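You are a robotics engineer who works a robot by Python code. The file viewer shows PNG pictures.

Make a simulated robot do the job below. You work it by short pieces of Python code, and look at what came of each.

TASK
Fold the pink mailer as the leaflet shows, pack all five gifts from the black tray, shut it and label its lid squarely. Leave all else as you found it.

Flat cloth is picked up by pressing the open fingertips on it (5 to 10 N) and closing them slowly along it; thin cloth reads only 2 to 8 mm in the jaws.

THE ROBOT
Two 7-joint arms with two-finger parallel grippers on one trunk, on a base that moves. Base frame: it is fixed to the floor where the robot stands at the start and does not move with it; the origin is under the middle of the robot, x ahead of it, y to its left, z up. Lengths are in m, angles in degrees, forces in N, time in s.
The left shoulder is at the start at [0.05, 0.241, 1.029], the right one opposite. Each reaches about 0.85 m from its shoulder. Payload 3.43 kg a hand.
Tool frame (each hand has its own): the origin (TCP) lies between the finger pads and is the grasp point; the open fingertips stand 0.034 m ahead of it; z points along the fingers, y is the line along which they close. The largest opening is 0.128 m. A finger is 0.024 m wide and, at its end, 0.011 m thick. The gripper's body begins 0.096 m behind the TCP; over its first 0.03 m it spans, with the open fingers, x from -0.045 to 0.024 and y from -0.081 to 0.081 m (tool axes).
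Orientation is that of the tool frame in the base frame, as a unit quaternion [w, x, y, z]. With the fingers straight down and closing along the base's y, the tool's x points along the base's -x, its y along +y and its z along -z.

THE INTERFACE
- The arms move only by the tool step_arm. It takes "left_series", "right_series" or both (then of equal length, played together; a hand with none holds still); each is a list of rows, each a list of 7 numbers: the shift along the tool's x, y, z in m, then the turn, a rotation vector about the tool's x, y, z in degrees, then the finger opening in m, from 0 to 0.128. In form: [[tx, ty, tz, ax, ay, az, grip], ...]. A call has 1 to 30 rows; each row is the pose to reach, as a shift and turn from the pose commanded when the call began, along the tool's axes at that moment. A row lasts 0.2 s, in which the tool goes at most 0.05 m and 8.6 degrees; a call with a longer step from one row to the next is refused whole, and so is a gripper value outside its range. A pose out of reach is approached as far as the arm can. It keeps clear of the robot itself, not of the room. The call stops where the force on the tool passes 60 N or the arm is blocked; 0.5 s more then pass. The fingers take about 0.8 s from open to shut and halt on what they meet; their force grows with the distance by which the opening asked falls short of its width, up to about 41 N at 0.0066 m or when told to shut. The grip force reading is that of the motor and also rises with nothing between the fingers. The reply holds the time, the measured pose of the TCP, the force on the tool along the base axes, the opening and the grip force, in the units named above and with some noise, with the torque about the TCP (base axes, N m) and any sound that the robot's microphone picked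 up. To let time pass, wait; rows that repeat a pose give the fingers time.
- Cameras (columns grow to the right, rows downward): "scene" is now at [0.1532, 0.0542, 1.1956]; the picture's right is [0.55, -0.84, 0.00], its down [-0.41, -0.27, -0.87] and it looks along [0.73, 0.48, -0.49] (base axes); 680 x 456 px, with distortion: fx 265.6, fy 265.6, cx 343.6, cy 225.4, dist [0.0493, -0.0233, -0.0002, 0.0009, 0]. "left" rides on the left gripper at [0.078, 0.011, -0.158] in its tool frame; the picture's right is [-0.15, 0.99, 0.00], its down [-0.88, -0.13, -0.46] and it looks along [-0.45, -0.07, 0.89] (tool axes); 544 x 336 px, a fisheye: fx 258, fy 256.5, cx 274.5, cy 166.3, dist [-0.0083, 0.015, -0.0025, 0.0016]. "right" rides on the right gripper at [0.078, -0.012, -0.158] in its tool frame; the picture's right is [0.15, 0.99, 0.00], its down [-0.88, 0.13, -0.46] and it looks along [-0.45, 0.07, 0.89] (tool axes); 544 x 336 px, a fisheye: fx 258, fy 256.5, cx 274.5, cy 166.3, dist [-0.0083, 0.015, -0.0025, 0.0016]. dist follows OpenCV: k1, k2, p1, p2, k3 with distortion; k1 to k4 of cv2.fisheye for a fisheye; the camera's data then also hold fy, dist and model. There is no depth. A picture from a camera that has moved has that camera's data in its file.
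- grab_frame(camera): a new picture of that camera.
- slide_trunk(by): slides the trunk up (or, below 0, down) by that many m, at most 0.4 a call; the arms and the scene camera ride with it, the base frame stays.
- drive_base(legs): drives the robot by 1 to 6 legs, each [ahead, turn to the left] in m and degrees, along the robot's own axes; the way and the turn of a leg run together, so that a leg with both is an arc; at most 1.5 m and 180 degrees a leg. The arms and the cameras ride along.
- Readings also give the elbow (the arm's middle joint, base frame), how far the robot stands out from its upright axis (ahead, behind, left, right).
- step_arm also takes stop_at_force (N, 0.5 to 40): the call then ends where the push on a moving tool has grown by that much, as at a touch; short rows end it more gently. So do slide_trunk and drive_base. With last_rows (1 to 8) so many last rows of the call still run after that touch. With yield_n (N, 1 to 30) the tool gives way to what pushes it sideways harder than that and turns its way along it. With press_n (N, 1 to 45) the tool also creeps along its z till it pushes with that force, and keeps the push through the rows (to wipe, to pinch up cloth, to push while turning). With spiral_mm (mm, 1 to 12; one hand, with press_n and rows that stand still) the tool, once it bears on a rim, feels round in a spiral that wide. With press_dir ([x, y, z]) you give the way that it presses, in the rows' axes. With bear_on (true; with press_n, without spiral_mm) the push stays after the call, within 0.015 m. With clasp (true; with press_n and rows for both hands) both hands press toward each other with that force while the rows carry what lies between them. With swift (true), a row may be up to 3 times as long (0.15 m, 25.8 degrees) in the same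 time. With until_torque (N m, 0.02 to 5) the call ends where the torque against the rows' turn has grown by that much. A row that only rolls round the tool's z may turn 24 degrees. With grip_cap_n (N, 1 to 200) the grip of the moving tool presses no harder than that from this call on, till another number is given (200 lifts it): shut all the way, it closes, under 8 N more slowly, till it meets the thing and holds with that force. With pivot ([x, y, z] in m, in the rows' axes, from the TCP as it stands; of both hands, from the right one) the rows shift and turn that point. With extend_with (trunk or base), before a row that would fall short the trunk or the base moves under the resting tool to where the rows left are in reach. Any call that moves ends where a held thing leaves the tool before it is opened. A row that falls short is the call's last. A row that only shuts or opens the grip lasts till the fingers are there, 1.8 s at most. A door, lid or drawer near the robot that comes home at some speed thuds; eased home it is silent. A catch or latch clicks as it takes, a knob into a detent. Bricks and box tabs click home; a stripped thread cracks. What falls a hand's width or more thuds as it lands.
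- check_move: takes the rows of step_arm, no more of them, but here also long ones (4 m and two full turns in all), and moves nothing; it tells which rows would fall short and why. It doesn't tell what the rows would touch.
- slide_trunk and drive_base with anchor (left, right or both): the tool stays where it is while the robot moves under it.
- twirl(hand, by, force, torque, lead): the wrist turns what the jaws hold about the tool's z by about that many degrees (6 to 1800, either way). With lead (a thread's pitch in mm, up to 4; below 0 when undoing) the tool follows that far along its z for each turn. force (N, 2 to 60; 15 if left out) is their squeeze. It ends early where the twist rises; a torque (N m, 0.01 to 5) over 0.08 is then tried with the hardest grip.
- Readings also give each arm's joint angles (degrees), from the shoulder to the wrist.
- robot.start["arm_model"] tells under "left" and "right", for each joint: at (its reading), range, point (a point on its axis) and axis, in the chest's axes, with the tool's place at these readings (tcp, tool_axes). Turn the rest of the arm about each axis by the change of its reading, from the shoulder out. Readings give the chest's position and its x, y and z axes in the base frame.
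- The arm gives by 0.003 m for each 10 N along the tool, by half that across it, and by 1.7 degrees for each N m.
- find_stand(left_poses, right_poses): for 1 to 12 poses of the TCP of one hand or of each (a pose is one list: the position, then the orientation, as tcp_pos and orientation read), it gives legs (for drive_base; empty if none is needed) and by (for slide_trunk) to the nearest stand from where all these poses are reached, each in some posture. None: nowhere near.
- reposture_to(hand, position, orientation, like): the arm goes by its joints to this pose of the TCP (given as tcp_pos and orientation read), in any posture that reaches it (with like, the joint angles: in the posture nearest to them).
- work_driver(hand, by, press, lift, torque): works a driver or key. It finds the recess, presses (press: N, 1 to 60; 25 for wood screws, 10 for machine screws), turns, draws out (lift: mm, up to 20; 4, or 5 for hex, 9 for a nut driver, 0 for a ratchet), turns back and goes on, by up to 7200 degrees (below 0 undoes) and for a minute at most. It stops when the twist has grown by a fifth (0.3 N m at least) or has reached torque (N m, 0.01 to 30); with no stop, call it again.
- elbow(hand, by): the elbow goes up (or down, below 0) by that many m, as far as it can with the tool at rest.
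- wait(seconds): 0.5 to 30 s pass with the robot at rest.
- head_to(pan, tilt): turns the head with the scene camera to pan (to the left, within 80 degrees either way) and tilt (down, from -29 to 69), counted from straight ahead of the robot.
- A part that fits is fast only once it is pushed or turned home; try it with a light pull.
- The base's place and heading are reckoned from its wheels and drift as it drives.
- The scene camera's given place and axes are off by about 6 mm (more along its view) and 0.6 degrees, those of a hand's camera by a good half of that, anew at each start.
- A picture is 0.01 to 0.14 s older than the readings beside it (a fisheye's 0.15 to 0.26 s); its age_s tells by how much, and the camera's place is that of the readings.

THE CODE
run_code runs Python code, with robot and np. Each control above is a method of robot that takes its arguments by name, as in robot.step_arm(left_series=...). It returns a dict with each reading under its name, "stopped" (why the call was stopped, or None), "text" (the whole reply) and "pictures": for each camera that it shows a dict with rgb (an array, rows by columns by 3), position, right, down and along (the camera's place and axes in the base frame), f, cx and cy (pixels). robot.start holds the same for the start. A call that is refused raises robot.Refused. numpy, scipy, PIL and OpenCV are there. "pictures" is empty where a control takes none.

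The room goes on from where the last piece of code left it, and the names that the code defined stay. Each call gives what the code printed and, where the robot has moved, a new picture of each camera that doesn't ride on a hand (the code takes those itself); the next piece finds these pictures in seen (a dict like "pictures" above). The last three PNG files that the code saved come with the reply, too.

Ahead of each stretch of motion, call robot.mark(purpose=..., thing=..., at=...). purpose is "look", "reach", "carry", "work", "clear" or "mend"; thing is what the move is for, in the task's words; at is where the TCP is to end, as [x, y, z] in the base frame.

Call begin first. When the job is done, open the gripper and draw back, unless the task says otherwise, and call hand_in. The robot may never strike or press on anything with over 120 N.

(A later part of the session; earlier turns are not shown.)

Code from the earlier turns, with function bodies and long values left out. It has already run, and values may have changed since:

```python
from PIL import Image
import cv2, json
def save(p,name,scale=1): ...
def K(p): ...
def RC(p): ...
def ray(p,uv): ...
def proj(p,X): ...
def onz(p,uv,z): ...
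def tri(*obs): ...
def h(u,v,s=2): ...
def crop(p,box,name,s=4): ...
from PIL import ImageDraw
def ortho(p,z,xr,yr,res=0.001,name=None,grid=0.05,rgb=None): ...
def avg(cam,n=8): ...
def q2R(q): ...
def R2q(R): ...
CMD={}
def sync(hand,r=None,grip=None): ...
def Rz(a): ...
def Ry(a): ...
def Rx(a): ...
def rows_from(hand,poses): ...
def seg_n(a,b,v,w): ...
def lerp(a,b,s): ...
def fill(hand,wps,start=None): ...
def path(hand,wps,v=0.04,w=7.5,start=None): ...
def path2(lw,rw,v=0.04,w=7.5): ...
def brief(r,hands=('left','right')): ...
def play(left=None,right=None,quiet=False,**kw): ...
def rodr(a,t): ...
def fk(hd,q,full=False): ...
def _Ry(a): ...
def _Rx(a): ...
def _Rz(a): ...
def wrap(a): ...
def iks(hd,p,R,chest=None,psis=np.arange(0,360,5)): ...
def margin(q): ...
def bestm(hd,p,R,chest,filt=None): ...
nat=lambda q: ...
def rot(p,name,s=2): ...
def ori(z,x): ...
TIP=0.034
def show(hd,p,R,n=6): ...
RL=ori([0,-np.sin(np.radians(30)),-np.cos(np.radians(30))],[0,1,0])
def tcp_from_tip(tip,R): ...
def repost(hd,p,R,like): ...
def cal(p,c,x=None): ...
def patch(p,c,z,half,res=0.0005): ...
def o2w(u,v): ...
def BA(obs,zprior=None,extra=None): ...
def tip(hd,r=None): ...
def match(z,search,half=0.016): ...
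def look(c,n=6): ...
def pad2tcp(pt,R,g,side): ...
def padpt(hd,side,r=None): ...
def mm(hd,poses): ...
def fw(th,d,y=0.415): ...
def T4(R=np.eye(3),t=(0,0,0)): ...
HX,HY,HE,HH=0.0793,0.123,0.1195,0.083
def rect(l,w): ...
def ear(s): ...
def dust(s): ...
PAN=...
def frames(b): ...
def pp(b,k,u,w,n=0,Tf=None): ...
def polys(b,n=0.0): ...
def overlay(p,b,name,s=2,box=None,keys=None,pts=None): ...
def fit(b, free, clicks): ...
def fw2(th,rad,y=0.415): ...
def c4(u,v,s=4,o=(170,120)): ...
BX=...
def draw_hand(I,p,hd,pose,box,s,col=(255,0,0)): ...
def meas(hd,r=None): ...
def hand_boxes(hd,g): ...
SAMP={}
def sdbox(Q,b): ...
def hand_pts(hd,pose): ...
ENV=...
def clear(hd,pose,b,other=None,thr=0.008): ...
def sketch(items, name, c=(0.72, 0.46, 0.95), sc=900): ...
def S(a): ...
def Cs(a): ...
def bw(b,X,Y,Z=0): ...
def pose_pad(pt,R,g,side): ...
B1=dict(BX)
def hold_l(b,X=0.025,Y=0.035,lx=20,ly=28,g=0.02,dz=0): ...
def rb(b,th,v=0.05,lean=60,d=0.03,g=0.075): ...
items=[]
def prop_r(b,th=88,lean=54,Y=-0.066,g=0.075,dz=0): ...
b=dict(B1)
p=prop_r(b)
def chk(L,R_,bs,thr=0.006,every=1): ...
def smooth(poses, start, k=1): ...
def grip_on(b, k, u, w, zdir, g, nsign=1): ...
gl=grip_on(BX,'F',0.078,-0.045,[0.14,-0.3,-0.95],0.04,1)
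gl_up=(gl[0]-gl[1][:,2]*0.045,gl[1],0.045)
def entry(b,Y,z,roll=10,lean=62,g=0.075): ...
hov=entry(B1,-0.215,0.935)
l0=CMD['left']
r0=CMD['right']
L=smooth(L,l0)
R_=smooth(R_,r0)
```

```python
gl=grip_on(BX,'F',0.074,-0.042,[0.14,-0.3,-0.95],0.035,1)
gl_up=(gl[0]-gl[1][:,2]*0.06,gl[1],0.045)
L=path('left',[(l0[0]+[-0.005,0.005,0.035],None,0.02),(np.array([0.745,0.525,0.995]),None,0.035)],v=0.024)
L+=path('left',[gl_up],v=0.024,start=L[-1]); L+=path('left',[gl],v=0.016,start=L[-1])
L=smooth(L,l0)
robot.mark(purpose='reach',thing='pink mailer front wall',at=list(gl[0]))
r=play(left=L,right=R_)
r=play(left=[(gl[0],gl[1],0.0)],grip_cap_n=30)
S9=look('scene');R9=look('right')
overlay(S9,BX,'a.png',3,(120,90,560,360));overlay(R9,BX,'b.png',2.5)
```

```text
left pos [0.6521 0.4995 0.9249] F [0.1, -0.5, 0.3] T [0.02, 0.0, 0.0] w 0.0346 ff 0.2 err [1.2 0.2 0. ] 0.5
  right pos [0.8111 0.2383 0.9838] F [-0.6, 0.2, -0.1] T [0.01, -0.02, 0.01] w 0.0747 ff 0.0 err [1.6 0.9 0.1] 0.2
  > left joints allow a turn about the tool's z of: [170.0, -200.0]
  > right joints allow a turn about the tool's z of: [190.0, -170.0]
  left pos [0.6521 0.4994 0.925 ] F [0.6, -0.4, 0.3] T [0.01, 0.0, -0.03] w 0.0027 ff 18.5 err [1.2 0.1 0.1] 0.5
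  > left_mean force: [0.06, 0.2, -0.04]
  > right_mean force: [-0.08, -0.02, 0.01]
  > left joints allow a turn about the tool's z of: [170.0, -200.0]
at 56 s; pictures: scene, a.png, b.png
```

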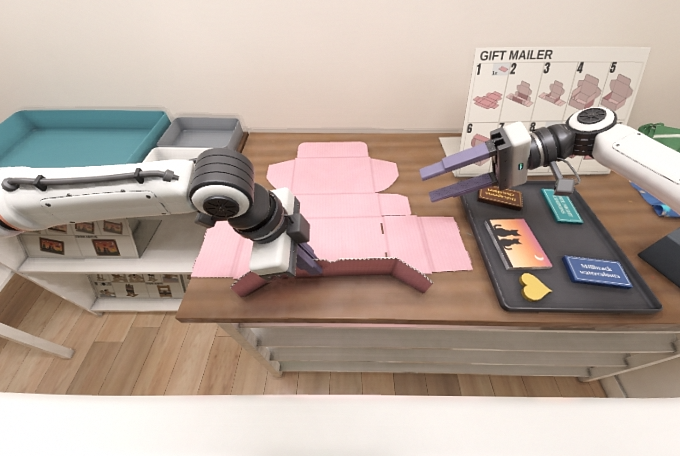

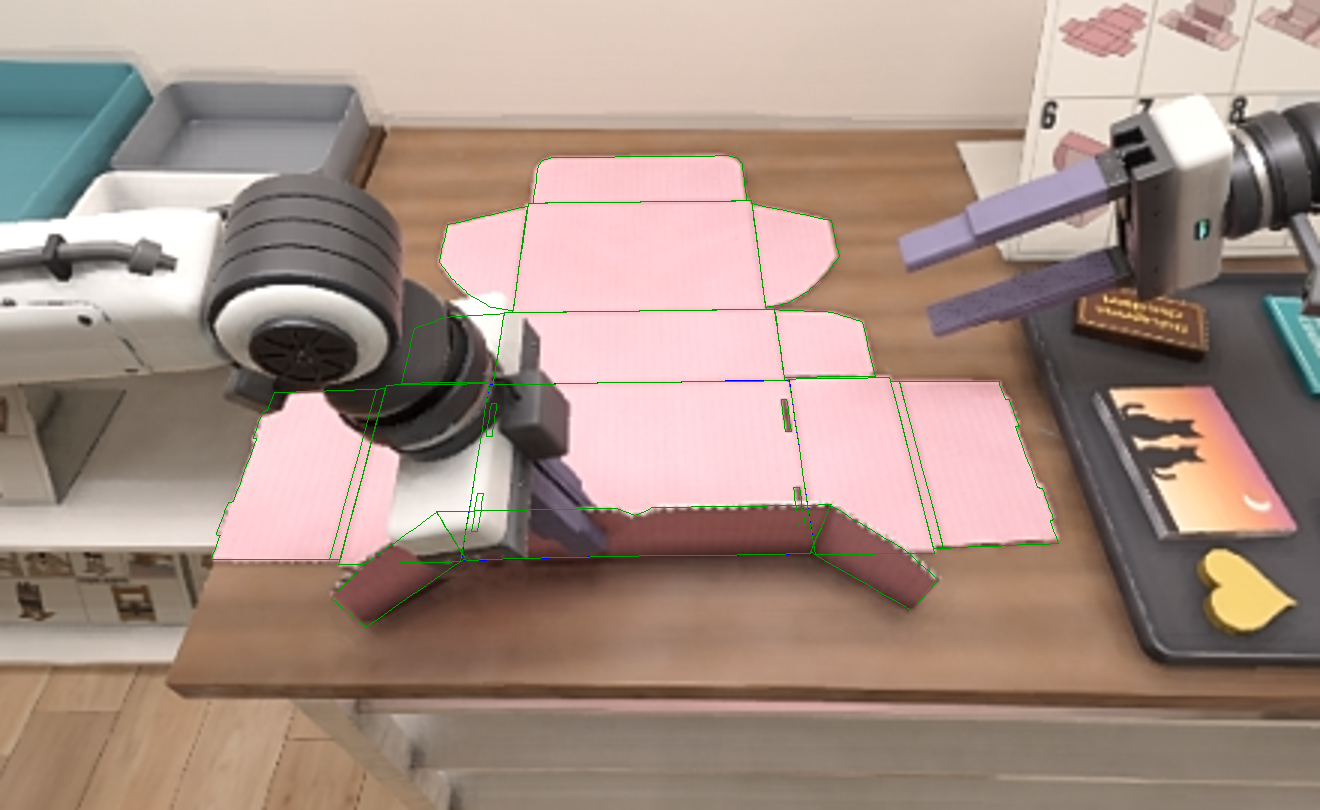

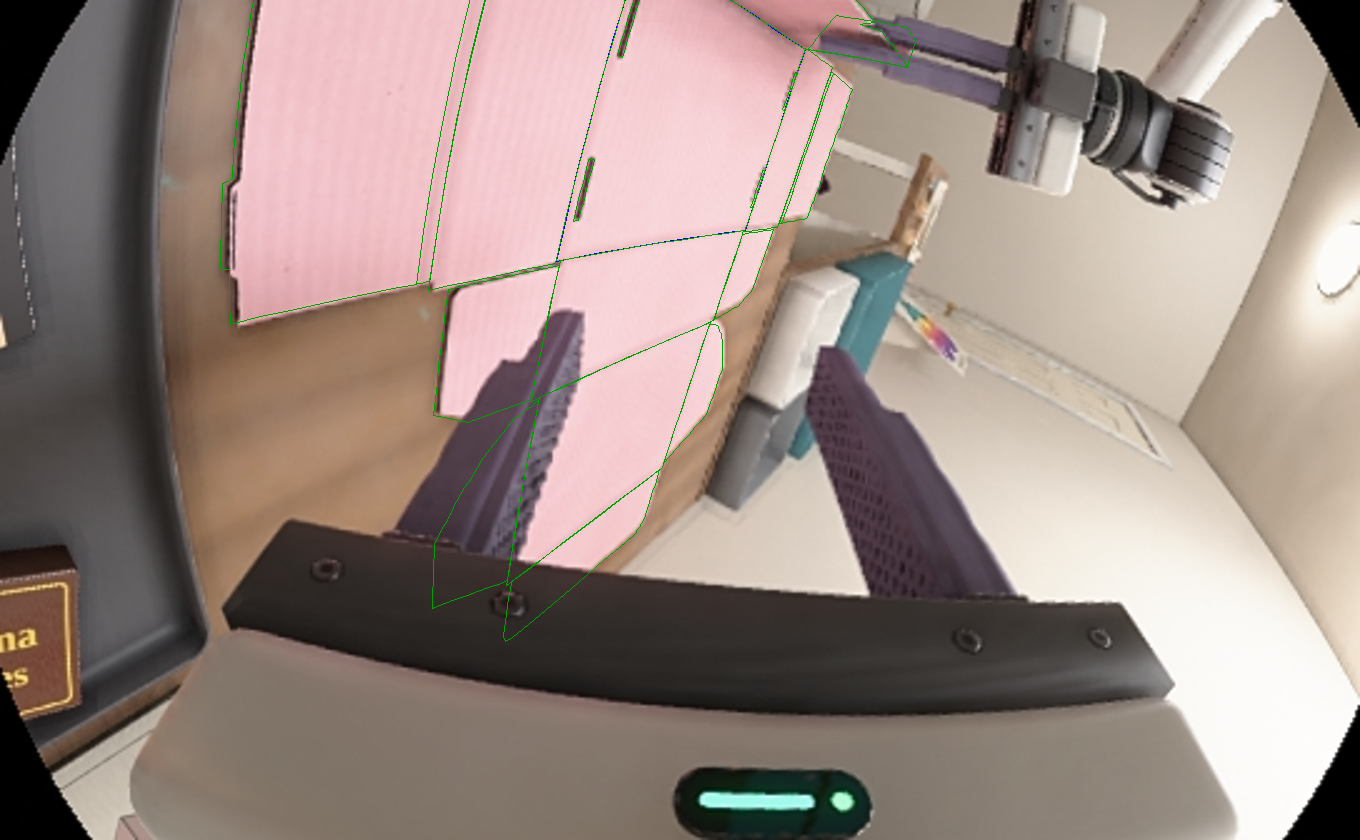

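```python
def Tpose(p): return T4(p[1],p[0])
def poseT(T,g): return (T[:3,3].copy(),T[:3,:3].copy(),g)
G_F=np.linalg.inv(frames(BX)['F'])@Tpose(CMD['left'])
def fpose(x,y,yaw,hh,ang,g=0.0):
    b=dict(BX); b.update(x=x,y=y,yaw=yaw,z=0.8515+hh,F=ang); return poseT(frames(b)['F']@G_F,g)
ent0=entry(B1,-0.212,0.866)
L,R_=path2([fpose(0.73,0.461,1.5,0.012,84),fpose(0.70,0.464,0.5,0.05,89),fpose(0.687,0.465,0,0.085,93),fpose(0.685,0.465,0,0.10,95)],
           [hov,lerp(hov,ent0,0.1),lerp(hov,ent0,0.6),ent0],v=0.016)
robot.mark(purpose='work',thing='pink mailer',at=list(L[-1][0]))
r=play(left=L+[L[-1]]*2,right=R_+[R_[-1]]*2)
S9=look('scene');R9=look('right')
b=dict(B1); b.update(pitch=17,x=0.606+HX*Cs(17),z=0.9515-HX*S(17),F=78,B=6,lid=3)
overlay(S9,b,'a.png',3,(120,90,560,360));overlay(R9,b,'b.png',2.5)
```

```text
left pos [0.6137 0.5059 1.0271] F [0.1, -0.5, -0.2] T [0.02, -0.03, 0.0] w 0.0027 ff 25.2 err [ 1.6 -1.1  1.9] 0.3
  right pos [0.8104 0.2398 0.9153] F [0.2, 0.8, 0.2] T [-0.01, 0.01, 0.04] w 0.0747 ff 0.0 err [ 0.9 -0.6  0.6] 0.2
  > left_mean force: [-0.39, 0.25, -0.83]
  > right_mean force: [-0.05, 0.46, -0.07]
  > left joints allow a turn about the tool's z of: [160.0, -220.0]
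  > right joints allow a turn about the tool's z of: [200.0, -160.0]
at 59 s; pictures: scene, a.png, b.png
```

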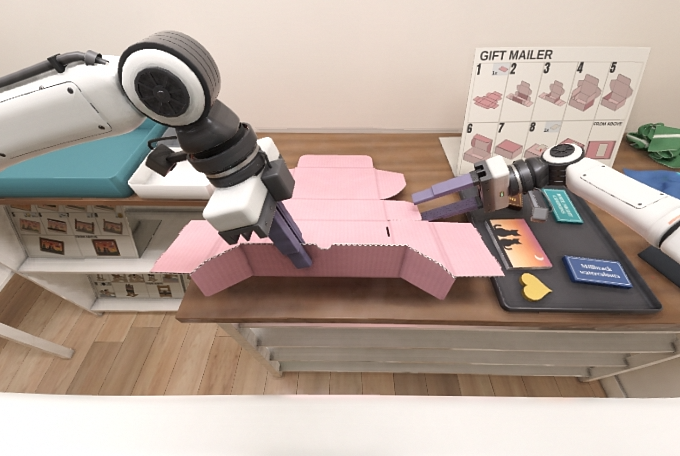

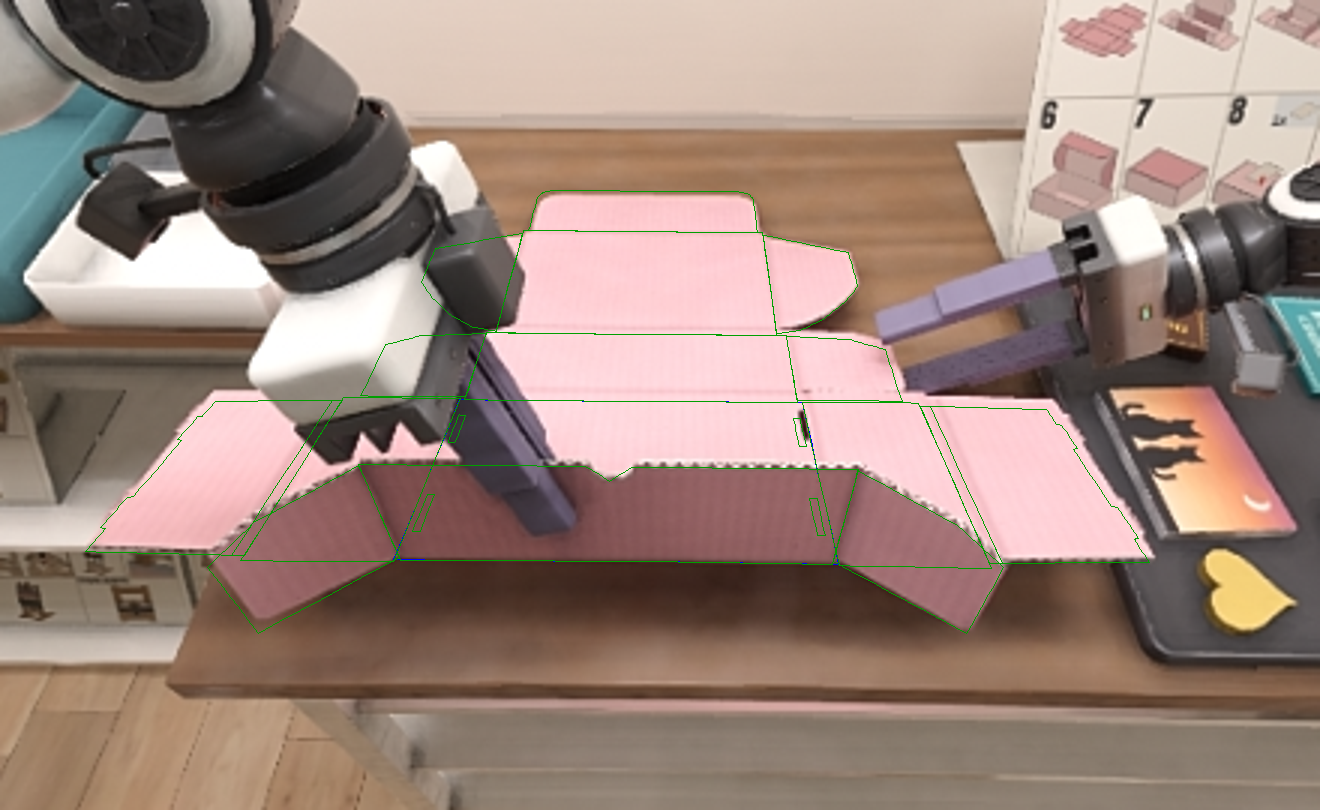

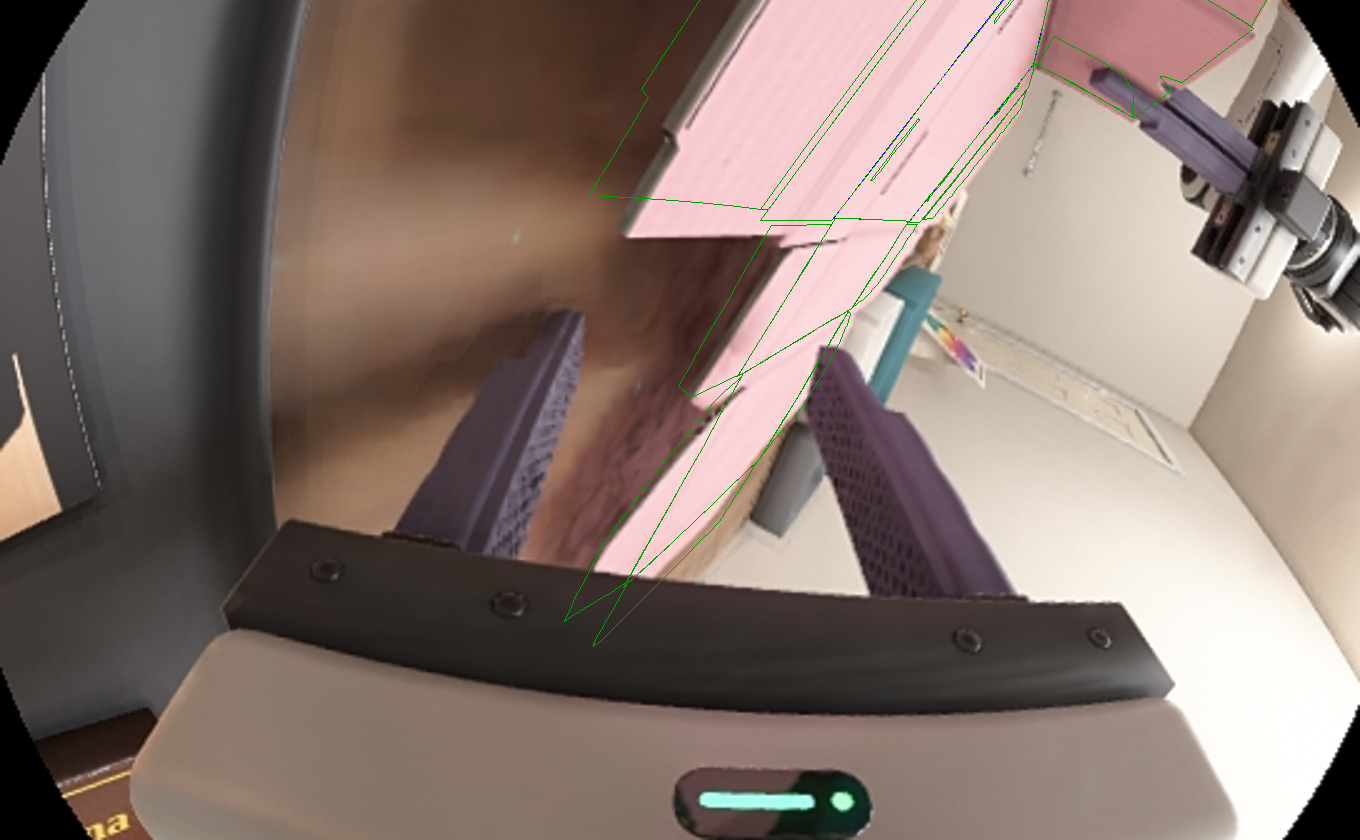

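```python
bl=dict(B1); bl.update(pitch=13.5,x=0.608+HX*Cs(13.5),z=0.953-HX*S(13.5),F=81,B=2,lid=1)
ent1=entry(B1,-0.093,0.868)
p30,_=rb(B1,34,0.056,62)
print(clear('right',ent1,bl,CMD['left'],0.02))
R_=path('right',[ent1],v=0.025)
robot.mark(purpose='reach',thing='pink mailer back wall',at=list(ent1[0]))
L=[CMD['left']]*(len(R_)-1)
L2_=path('left',[fpose(0.685,0.465,0,0.05,90),fpose(0.685,0.465,0,0.012,84),fpose(0.685,0.465,0,0.003,82)],v=0.02)
R2_=[lerp(ent1,p30,min(1,(i)/(len(L2_)-1))) for i in range(len(L2_))]
r=play(left=L+L2_+[L2_[-1]]*2,right=R_+R2_[1:])
S9=look('scene');R9=look('right')
b=dict(B1); b.update(pitch=-6,z=0.8535+HX*S(6),B=12,F=84)
overlay(S9,b,'a.png',3,(120,90,560,360));overlay(R9,b,'b.png',2.5)
```

```text
{'f-1/B': 15.7, 'f-2/B': 14.6, 'f-1/BR': 15.6, 'f-2/BR': -2.8, 'f-3/BR': -10.2, 'body/BR': 19.2, 'f-1/table': 6.8, 'f-2/table': 18.4}
  left pos [0.5969 0.5064 0.9292] F [-0.1, 0.5, 0.5] T [-0.2, -0.09, 0.21] w 0.0027 ff 25.2 err [ 1.5 -0.6  1.4] 0.6
  right pos [0.7933 0.3577 0.9123] F [0.8, -1.3, -1.2] T [0.05, 0.02, -0.05] w 0.0748 ff 0.4 err [0.9 0.6 0.4] 0.2
  > left_mean force: [0.31, 0.17, -0.11]
  > right_mean force: [-0.67, -0.6, -0.97]
  > left joints allow a turn about the tool's z of: [180.0, -180.0]
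  > right joints allow a turn about the tool's z of: [210.0, -150.0]
at 61 s; pictures: scene, a.png, b.png
```

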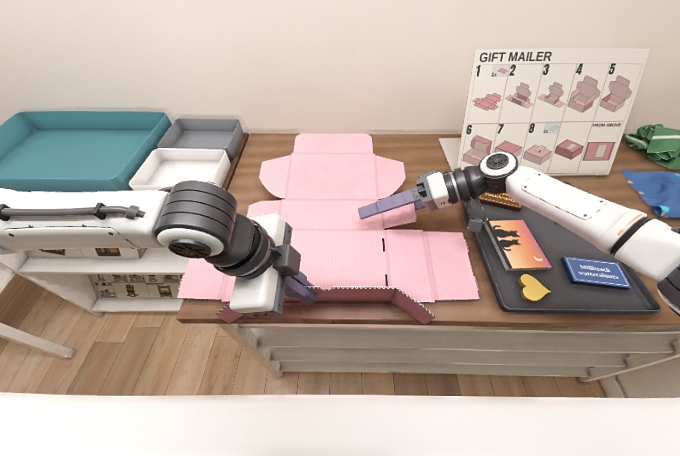

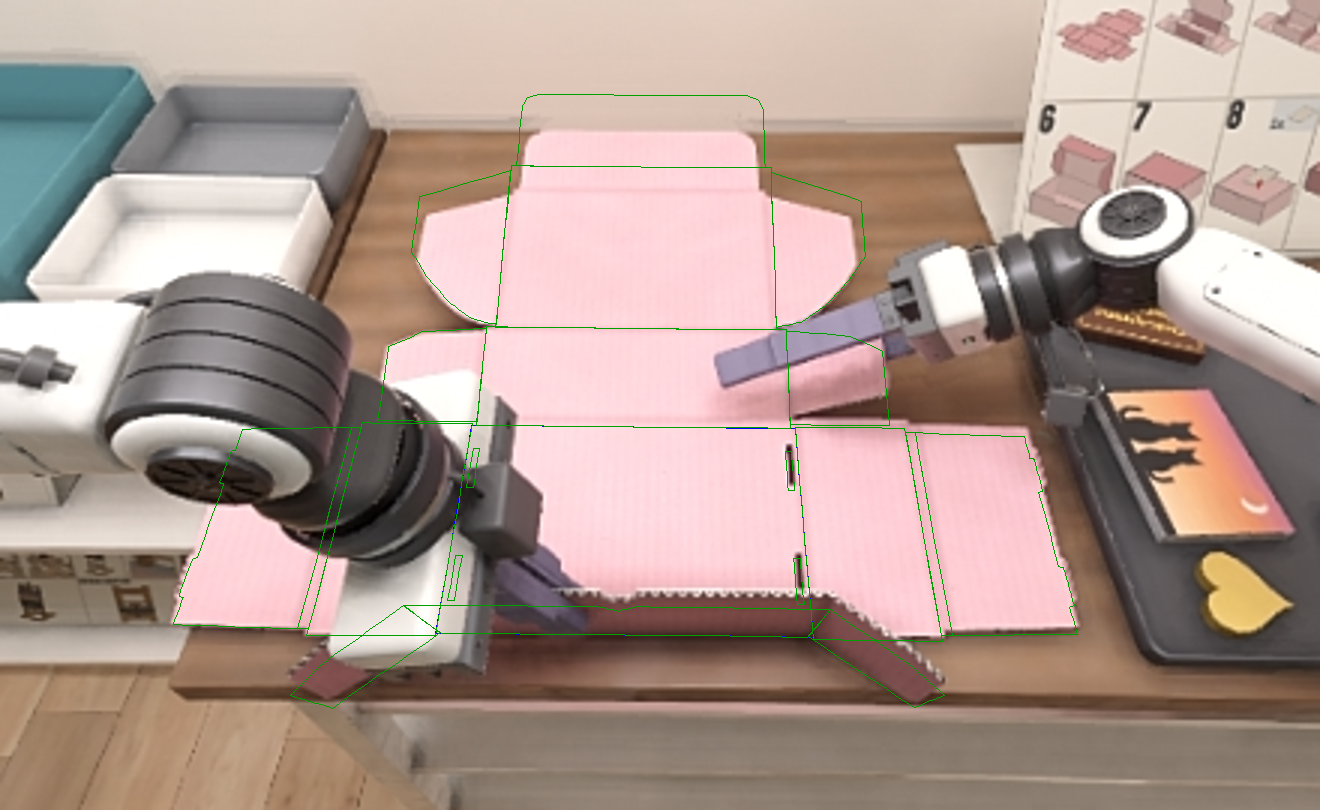

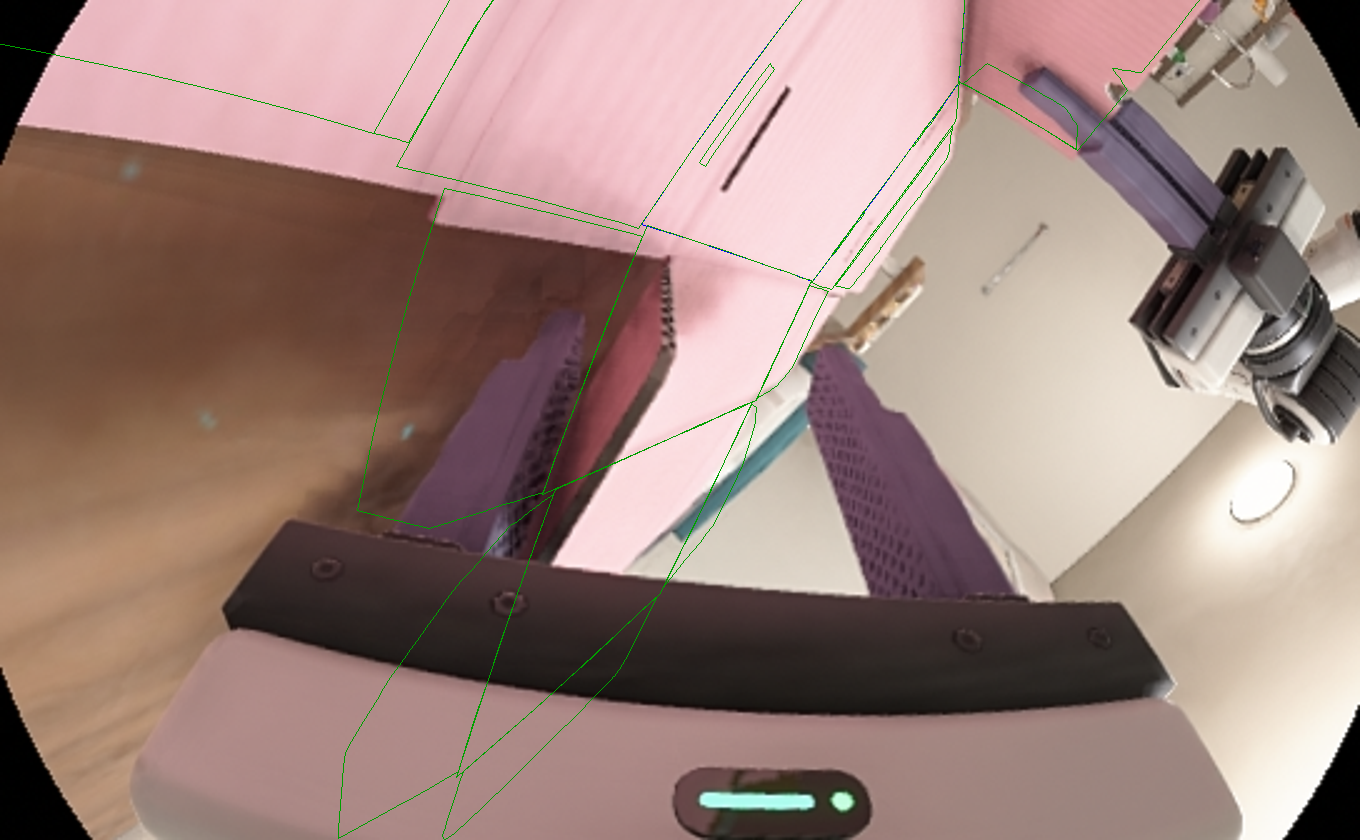

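```python
def press_pose(b,X,Y,lean,az,g,dz=0,hd='left'):
    # hand leans 'lean' degrees toward azimuth az (box frame, deg); camera on the lower/outer side; closing line level
    d=np.array([Cs(az),S(az),0]); R=Rz(b['yaw'])@ori(-d*S(lean)-np.array([0,0,Cs(lean)]),d)
    c=bw(b,X,Y,0.0015+dz)   # middle of the touching edges
    return (c-R@np.array([0.0115,0,TIP]),R,g)
B1.update(x=0.6875,y=0.4655,F=82)
hp=press_pose(B1,0.022,0.03,30,125,0.025)
b=dict(B1);b['B']=95; print(mm('left',[hp]),clear('left',hp,b,rb(B1,90,0.048,60)[0],0.03))
l0=CMD['left']
L=[(l0[0],l0[1],0.03)]*2
L+=path('left',[(l0[0]-l0[1][:,2]*0.065+[-0.004,0,0],None,0.035)],v=0.022,start=L[-1])
L+=path('left',[(hp[0]+[-0.035,0.02,0.105],lerp(l0,hp,0.7)[1],0.028),(hp[0]+[0,0,0.045],hp[1],0.025)],v=0.025,start=L[-1])
L=L[:2]+smooth(L[2:],L[1])
L+=path('left',[(hp[0]+[0,0,0.003],hp[1],0.025)],v=0.011,start=L[-1])
L+=path('left',[(hp[0]+[0,0,-0.011],hp[1],0.025)],v=0.005,start=L[-1])
bt=dict(B1); bt.update(pitch=-9,z=0.8535+HX*S(9),B=8,F=82)
chk(L[:-6],None,bt)
```

```text
[28] {'f+1/base': 0.1, 'f+2/base': 29.2, 'f-1/base': 0.0, 'f-2/base': 29.2, 'body/F': 27.6, 'f+1/B': 23.9, 'f+2/B': 26.7, 'body/lid': 9.0, 'body/DL': 14.1, 'f+1/table': 3.0, 'f-1/table': 3.0}
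0 L {'f-1/F': 4.3, 'f-2/F': 3.8} R {}
1 L {'f-1/F': 4.3, 'f-2/F': 3.8} R {}
2 L {'f-1/F': 6.0} R {}
13 rows; every row is in reach
at 61 s; pictures: scene
```

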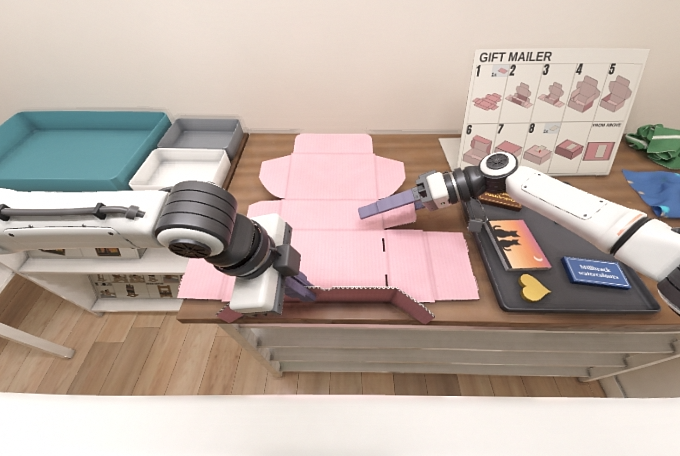

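```python
robot.mark(purpose='work',thing='pink mailer base',at=list(hp[0]))
r=play(left=L+[L[-1]]*2)
brief(r,('right',))
S9=look('scene');R9=look('right')
b=dict(B1); b.update(B=34,BR=24,lid=-8)
overlay(S9,b,'a.png',3,(120,90,560,360));overlay(R9,b,'b.png',2.5)
```

```text
left pos [0.7065 0.5008 0.8882] F [-1.4, 3.4, 20.0] T [-0.02, -0.07, 0.16] w 0.0251 ff 0.1 err [ 1.  -0.5 11. ] 1.1
  > left_mean force: [-1.82, 3.37, 20.18]
  > right_mean force: [-0.16, -2.0, -7.29]
  > left joints allow a turn about the tool's z of: [240.0, -200.0]
  right pos [0.7915 0.3578 0.9103] F [-0.5, -2.6, -7.4] T [0.1, 0.21, -0.09] w 0.0754 ff 2.5 err [-0.9  0.7 -1.6] 0.6
  > left_mean force: [-1.82, 3.37, 20.18]
  > right_mean force: [-0.16, -2.0, -7.29]
  > left joints allow a turn about the tool's z of: [240.0, -200.0]
at 66 s; pictures: scene, a.png, b.png
```

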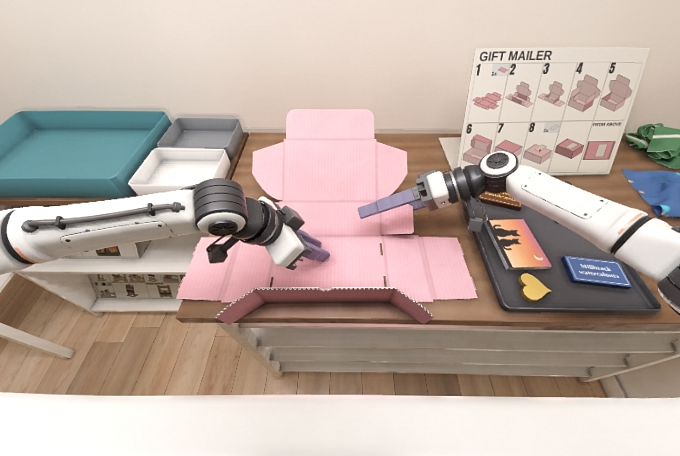

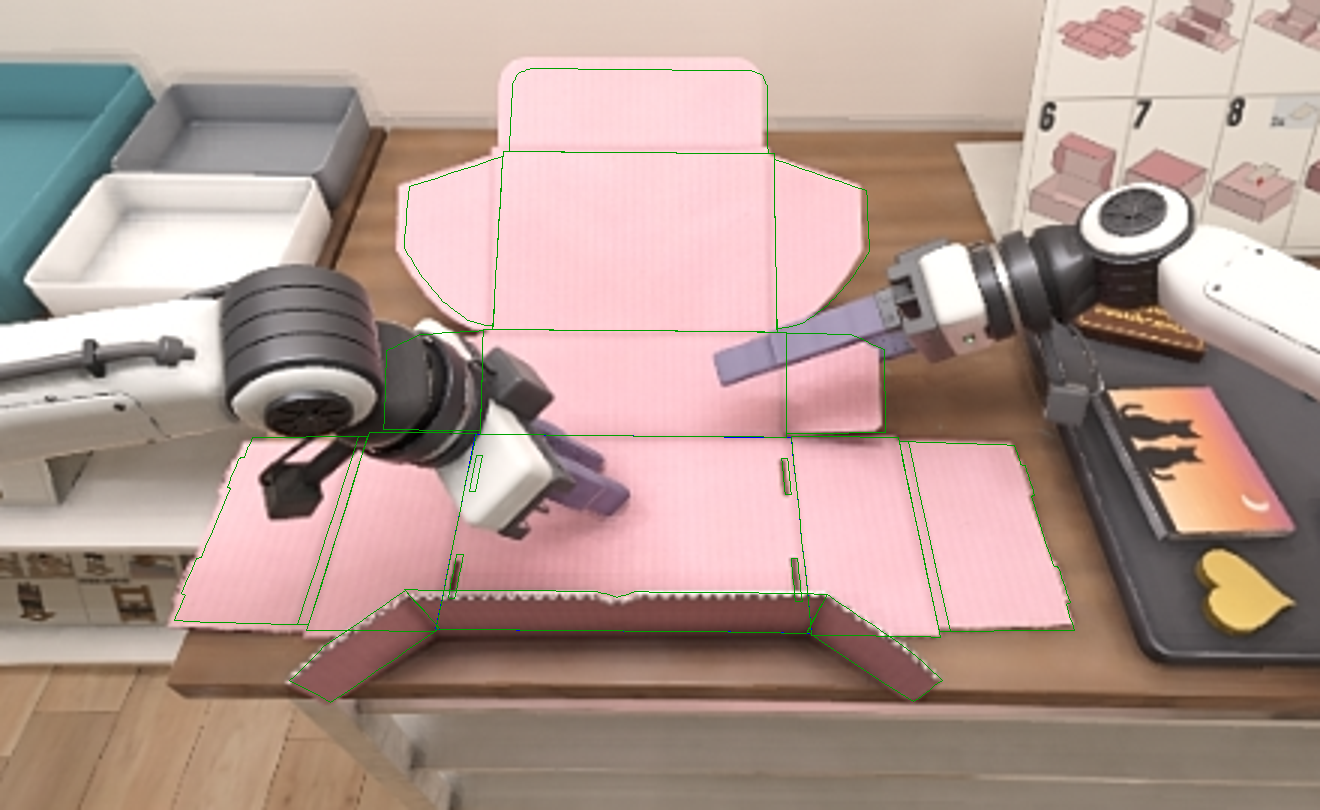

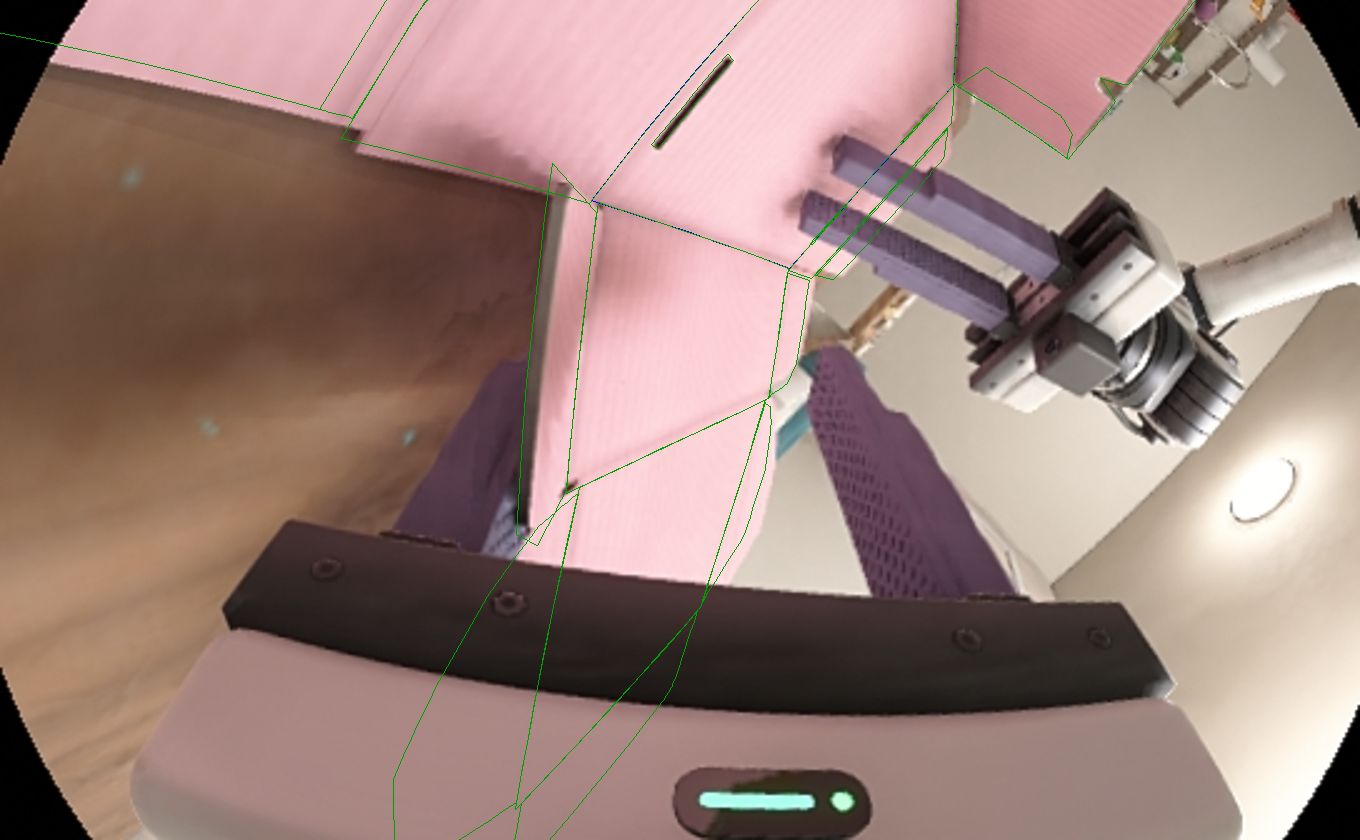

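```python
def c3(u,v): return c4(u,v,3,(120,90))
B1=fit(dict(B1,B=34,BR=24,lid=-8),['x','y','yaw','B','lid'],[(S9,('Li',0.0805,0.074),c3(171,625)),(S9,('Ri',0.0805,-0.074),c3(1075,630)),(S9,('Ri',0.0805,0.074),c3(1016,441)),(S9,('Li',0.0805,-0.074),c3(247,437)),(R9,('base',0.042,-0.1162,.0015),h(692,102,2.5)),(S9,('lid',0.154,0.112),c3(492,148)),(S9,('lid',0.154,-0.112),c3(771,149)),(R9,('B',0.083,-0.116),h(569,487,2.5))])
seq=[rb(B1,th,v,lean)[0] for th,v,lean in ((39,0.056,62),(45,0.056,62),(52,0.055,62),(59,0.054,62),(66,0.053,62),(73,0.052,61.5),(80,0.051,61),(87,0.050,60.5),(93,0.050,60),(97,0.050,60))]
hp2=(CMD['left'][0]+[0,0,-0.002],CMD['left'][1],0.025)
print(clear('right',seq[-1],dict(B1,B=98,lid=0,BR=0),hp2,0.015),clear('left',hp2,dict(B1,B=98,lid=0),None,0.015))
robot.mark(purpose='work',thing='pink mailer back wall',at=list(seq[-1][0]))
r=play(left=[hp2],right=seq+[seq[-1]]*2)
S9=look('scene');R9=look('right')
b=dict(B1); b.update(B=97,BR=0,lid=0)
overlay(S9,b,'a.png',2.5,(90,0,590,360));overlay(R9,b,'b.png',2.5)
```

```text
{'x': np.float64(0.6866), 'y': np.float64(0.4661), 'yaw': np.float64(0.4753), 'B': np.float64(32.4095), 'lid': np.float64(-2.7409)} res [0.5 0.8 1.5 1.7 0.7 1.8 0.3 0. ]
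{'f+1/base': 13.2, 'f-1/B': -1.3, 'f-2/B': 1.0, 'f-1/BR': 0.6, 'f-2/BR': 1.0, 'f-3/BR': 4.2, 'block/DR': 7.3} {'f+1/base': -6.1, 'f-1/base': -6.8, 'body/lid': 2.1, 'body/DL': 7.2, 'f+1/table': -10.0, 'f-1/table': -10.0}
  left pos [0.7083 0.5017 0.8876] F [-1.6, 4.2, 23.1] T [-0.05, -0.02, 0.12] w 0.0251 ff 0.0 err [ 2.8  0.4 12.4] 1.4
  right pos [0.7285 0.341  0.903 ] F [6.1, 1.4, -0.8] T [0.02, 0.02, -0.13] w 0.0753 ff 2.4 err [3.3 0.2 4.2] 0.7
  > left_mean force: [-1.75, 3.95, 23.63]
  > right_mean force: [5.07, 1.28, -0.47]
  > left joints allow a turn about the tool's z of: [240.0, -200.0]
  > right joints allow a turn about the tool's z of: [280.0, -90.0]
at 69 s; pictures: scene, a.png, b.png
```

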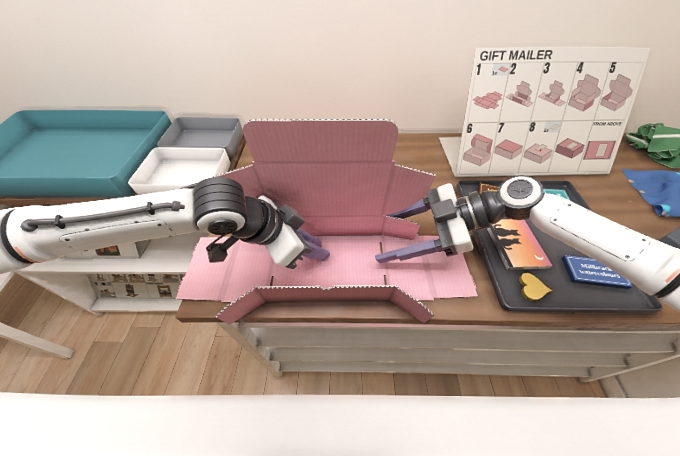

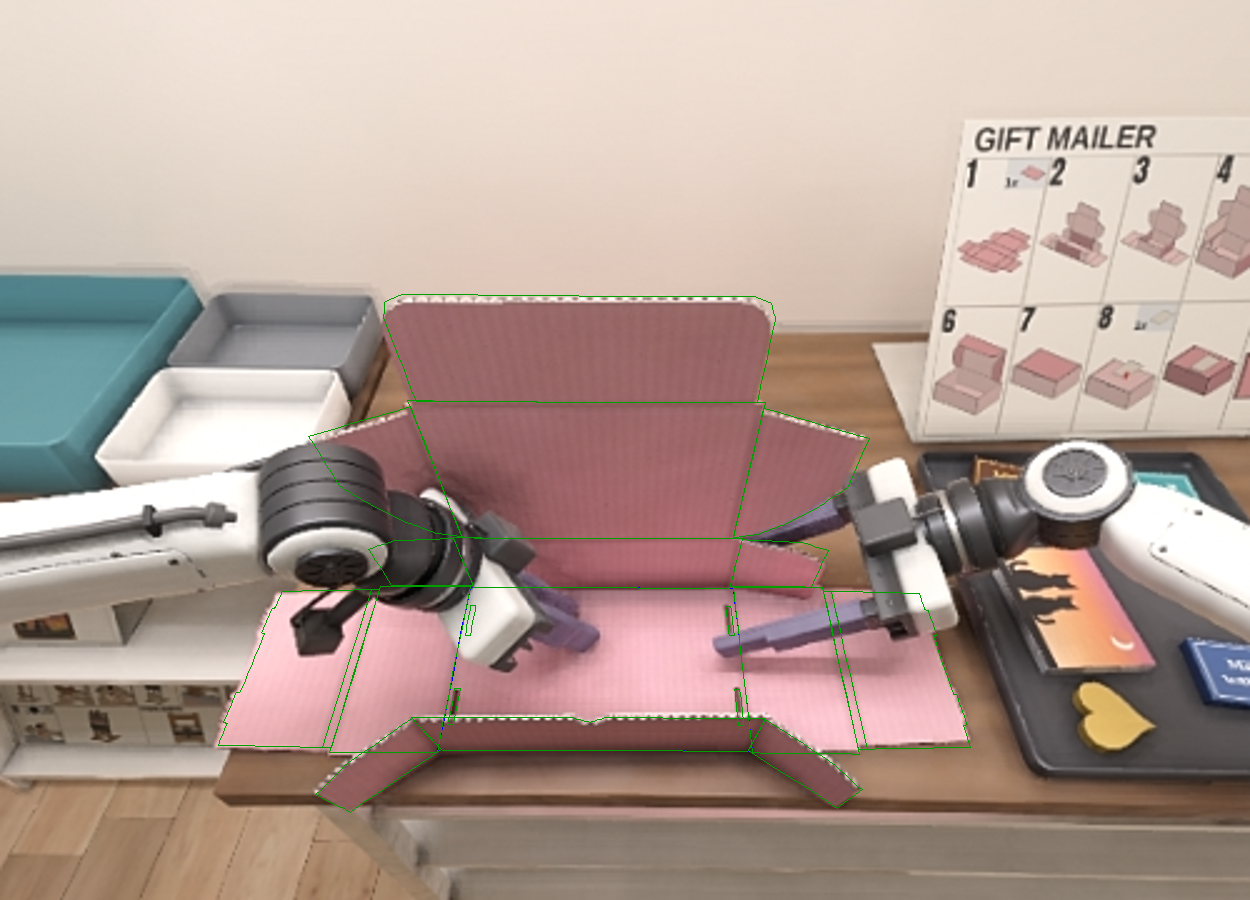

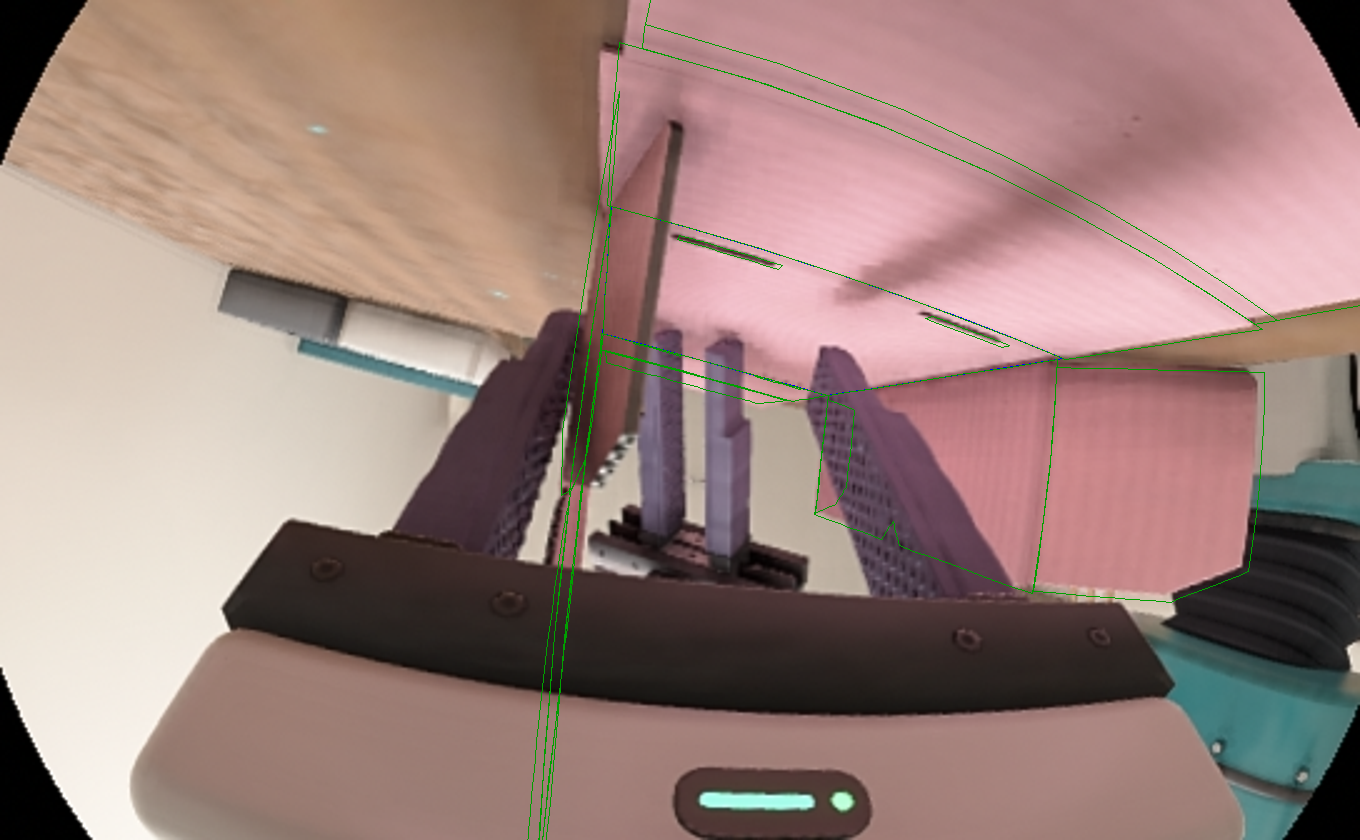

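```python
def prop_r(b,th=88,lean=52,Y=-0.076,g=0.075,dz=0,roll=2):
    z=np.array([0,S(lean),-Cs(lean)]); n=-np.array([1.,0,0])*Cs(roll)-np.array([0,Cs(lean),S(lean)])*S(roll); R=np.stack([np.cross(n,z),n,z],1)
    zt=0.0015+0.0115*S(lean)+g*S(roll)*S(lean)
    ztop=zt+(HE+Y)/np.tan(np.radians(lean))+0.012/S(lean)
    return pose_pad(bw(b,HX+0.0015+ztop*Cs(th),Y,zt+dz),Rz(b['yaw'])@R,g,-1)
b=dict(B1,B=88,BR=13,lid=0)
pr=prop_r(B1,89.5); print(clear('right',pr,b,CMD['left'],0.012))
R_=path('right',[prop_r(B1,89.5,dz=0.004)],v=0.008,w=3)+[prop_r(B1,89.5,dz=-0.001),prop_r(B1,89.5,dz=-0.007),prop_r(B1,89.5,dz=-0.012)]
robot.mark(purpose='work',thing='pink mailer base',at=list(pr[0]))
r=play(right=R_+[R_[-1]]*2)
S9=look('scene');R9=look('right')
overlay(S9,b,'a.png',2.5,(90,0,590,360));overlay(R9,b,'b.png',2.5)
```

```text
{'f+1/base': 0.8, 'f-1/base': 2.8, 'f-1/B': -1.2, 'f-2/B': -2.0, 'f-3/B': 9.9, 'f-1/BR': 8.3, 'f-2/BR': -1.9, 'f-3/BR': 0.3, 'body/BR': 5.9, 'body/DR': 3.9, 'flange/DR': 10.8, 'f+1/table': 2.7, 'f-1/table': 5.1}
  right pos [0.7333 0.3658 0.8844] F [2.8, -0.1, 14.4] T [0.24, 0.53, 0.0] w 0.075 ff 1.6 err [ 1.9  3.  12.4] 1.3
  > left_mean force: [-0.44, 4.53, 22.8]
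  > right_mean force: [2.93, -1.13, 14.5]
  > right joints allow a turn about the tool's z of: [270.0, -100.0]
at 71 s; pictures: scene, a.png, b.png
```

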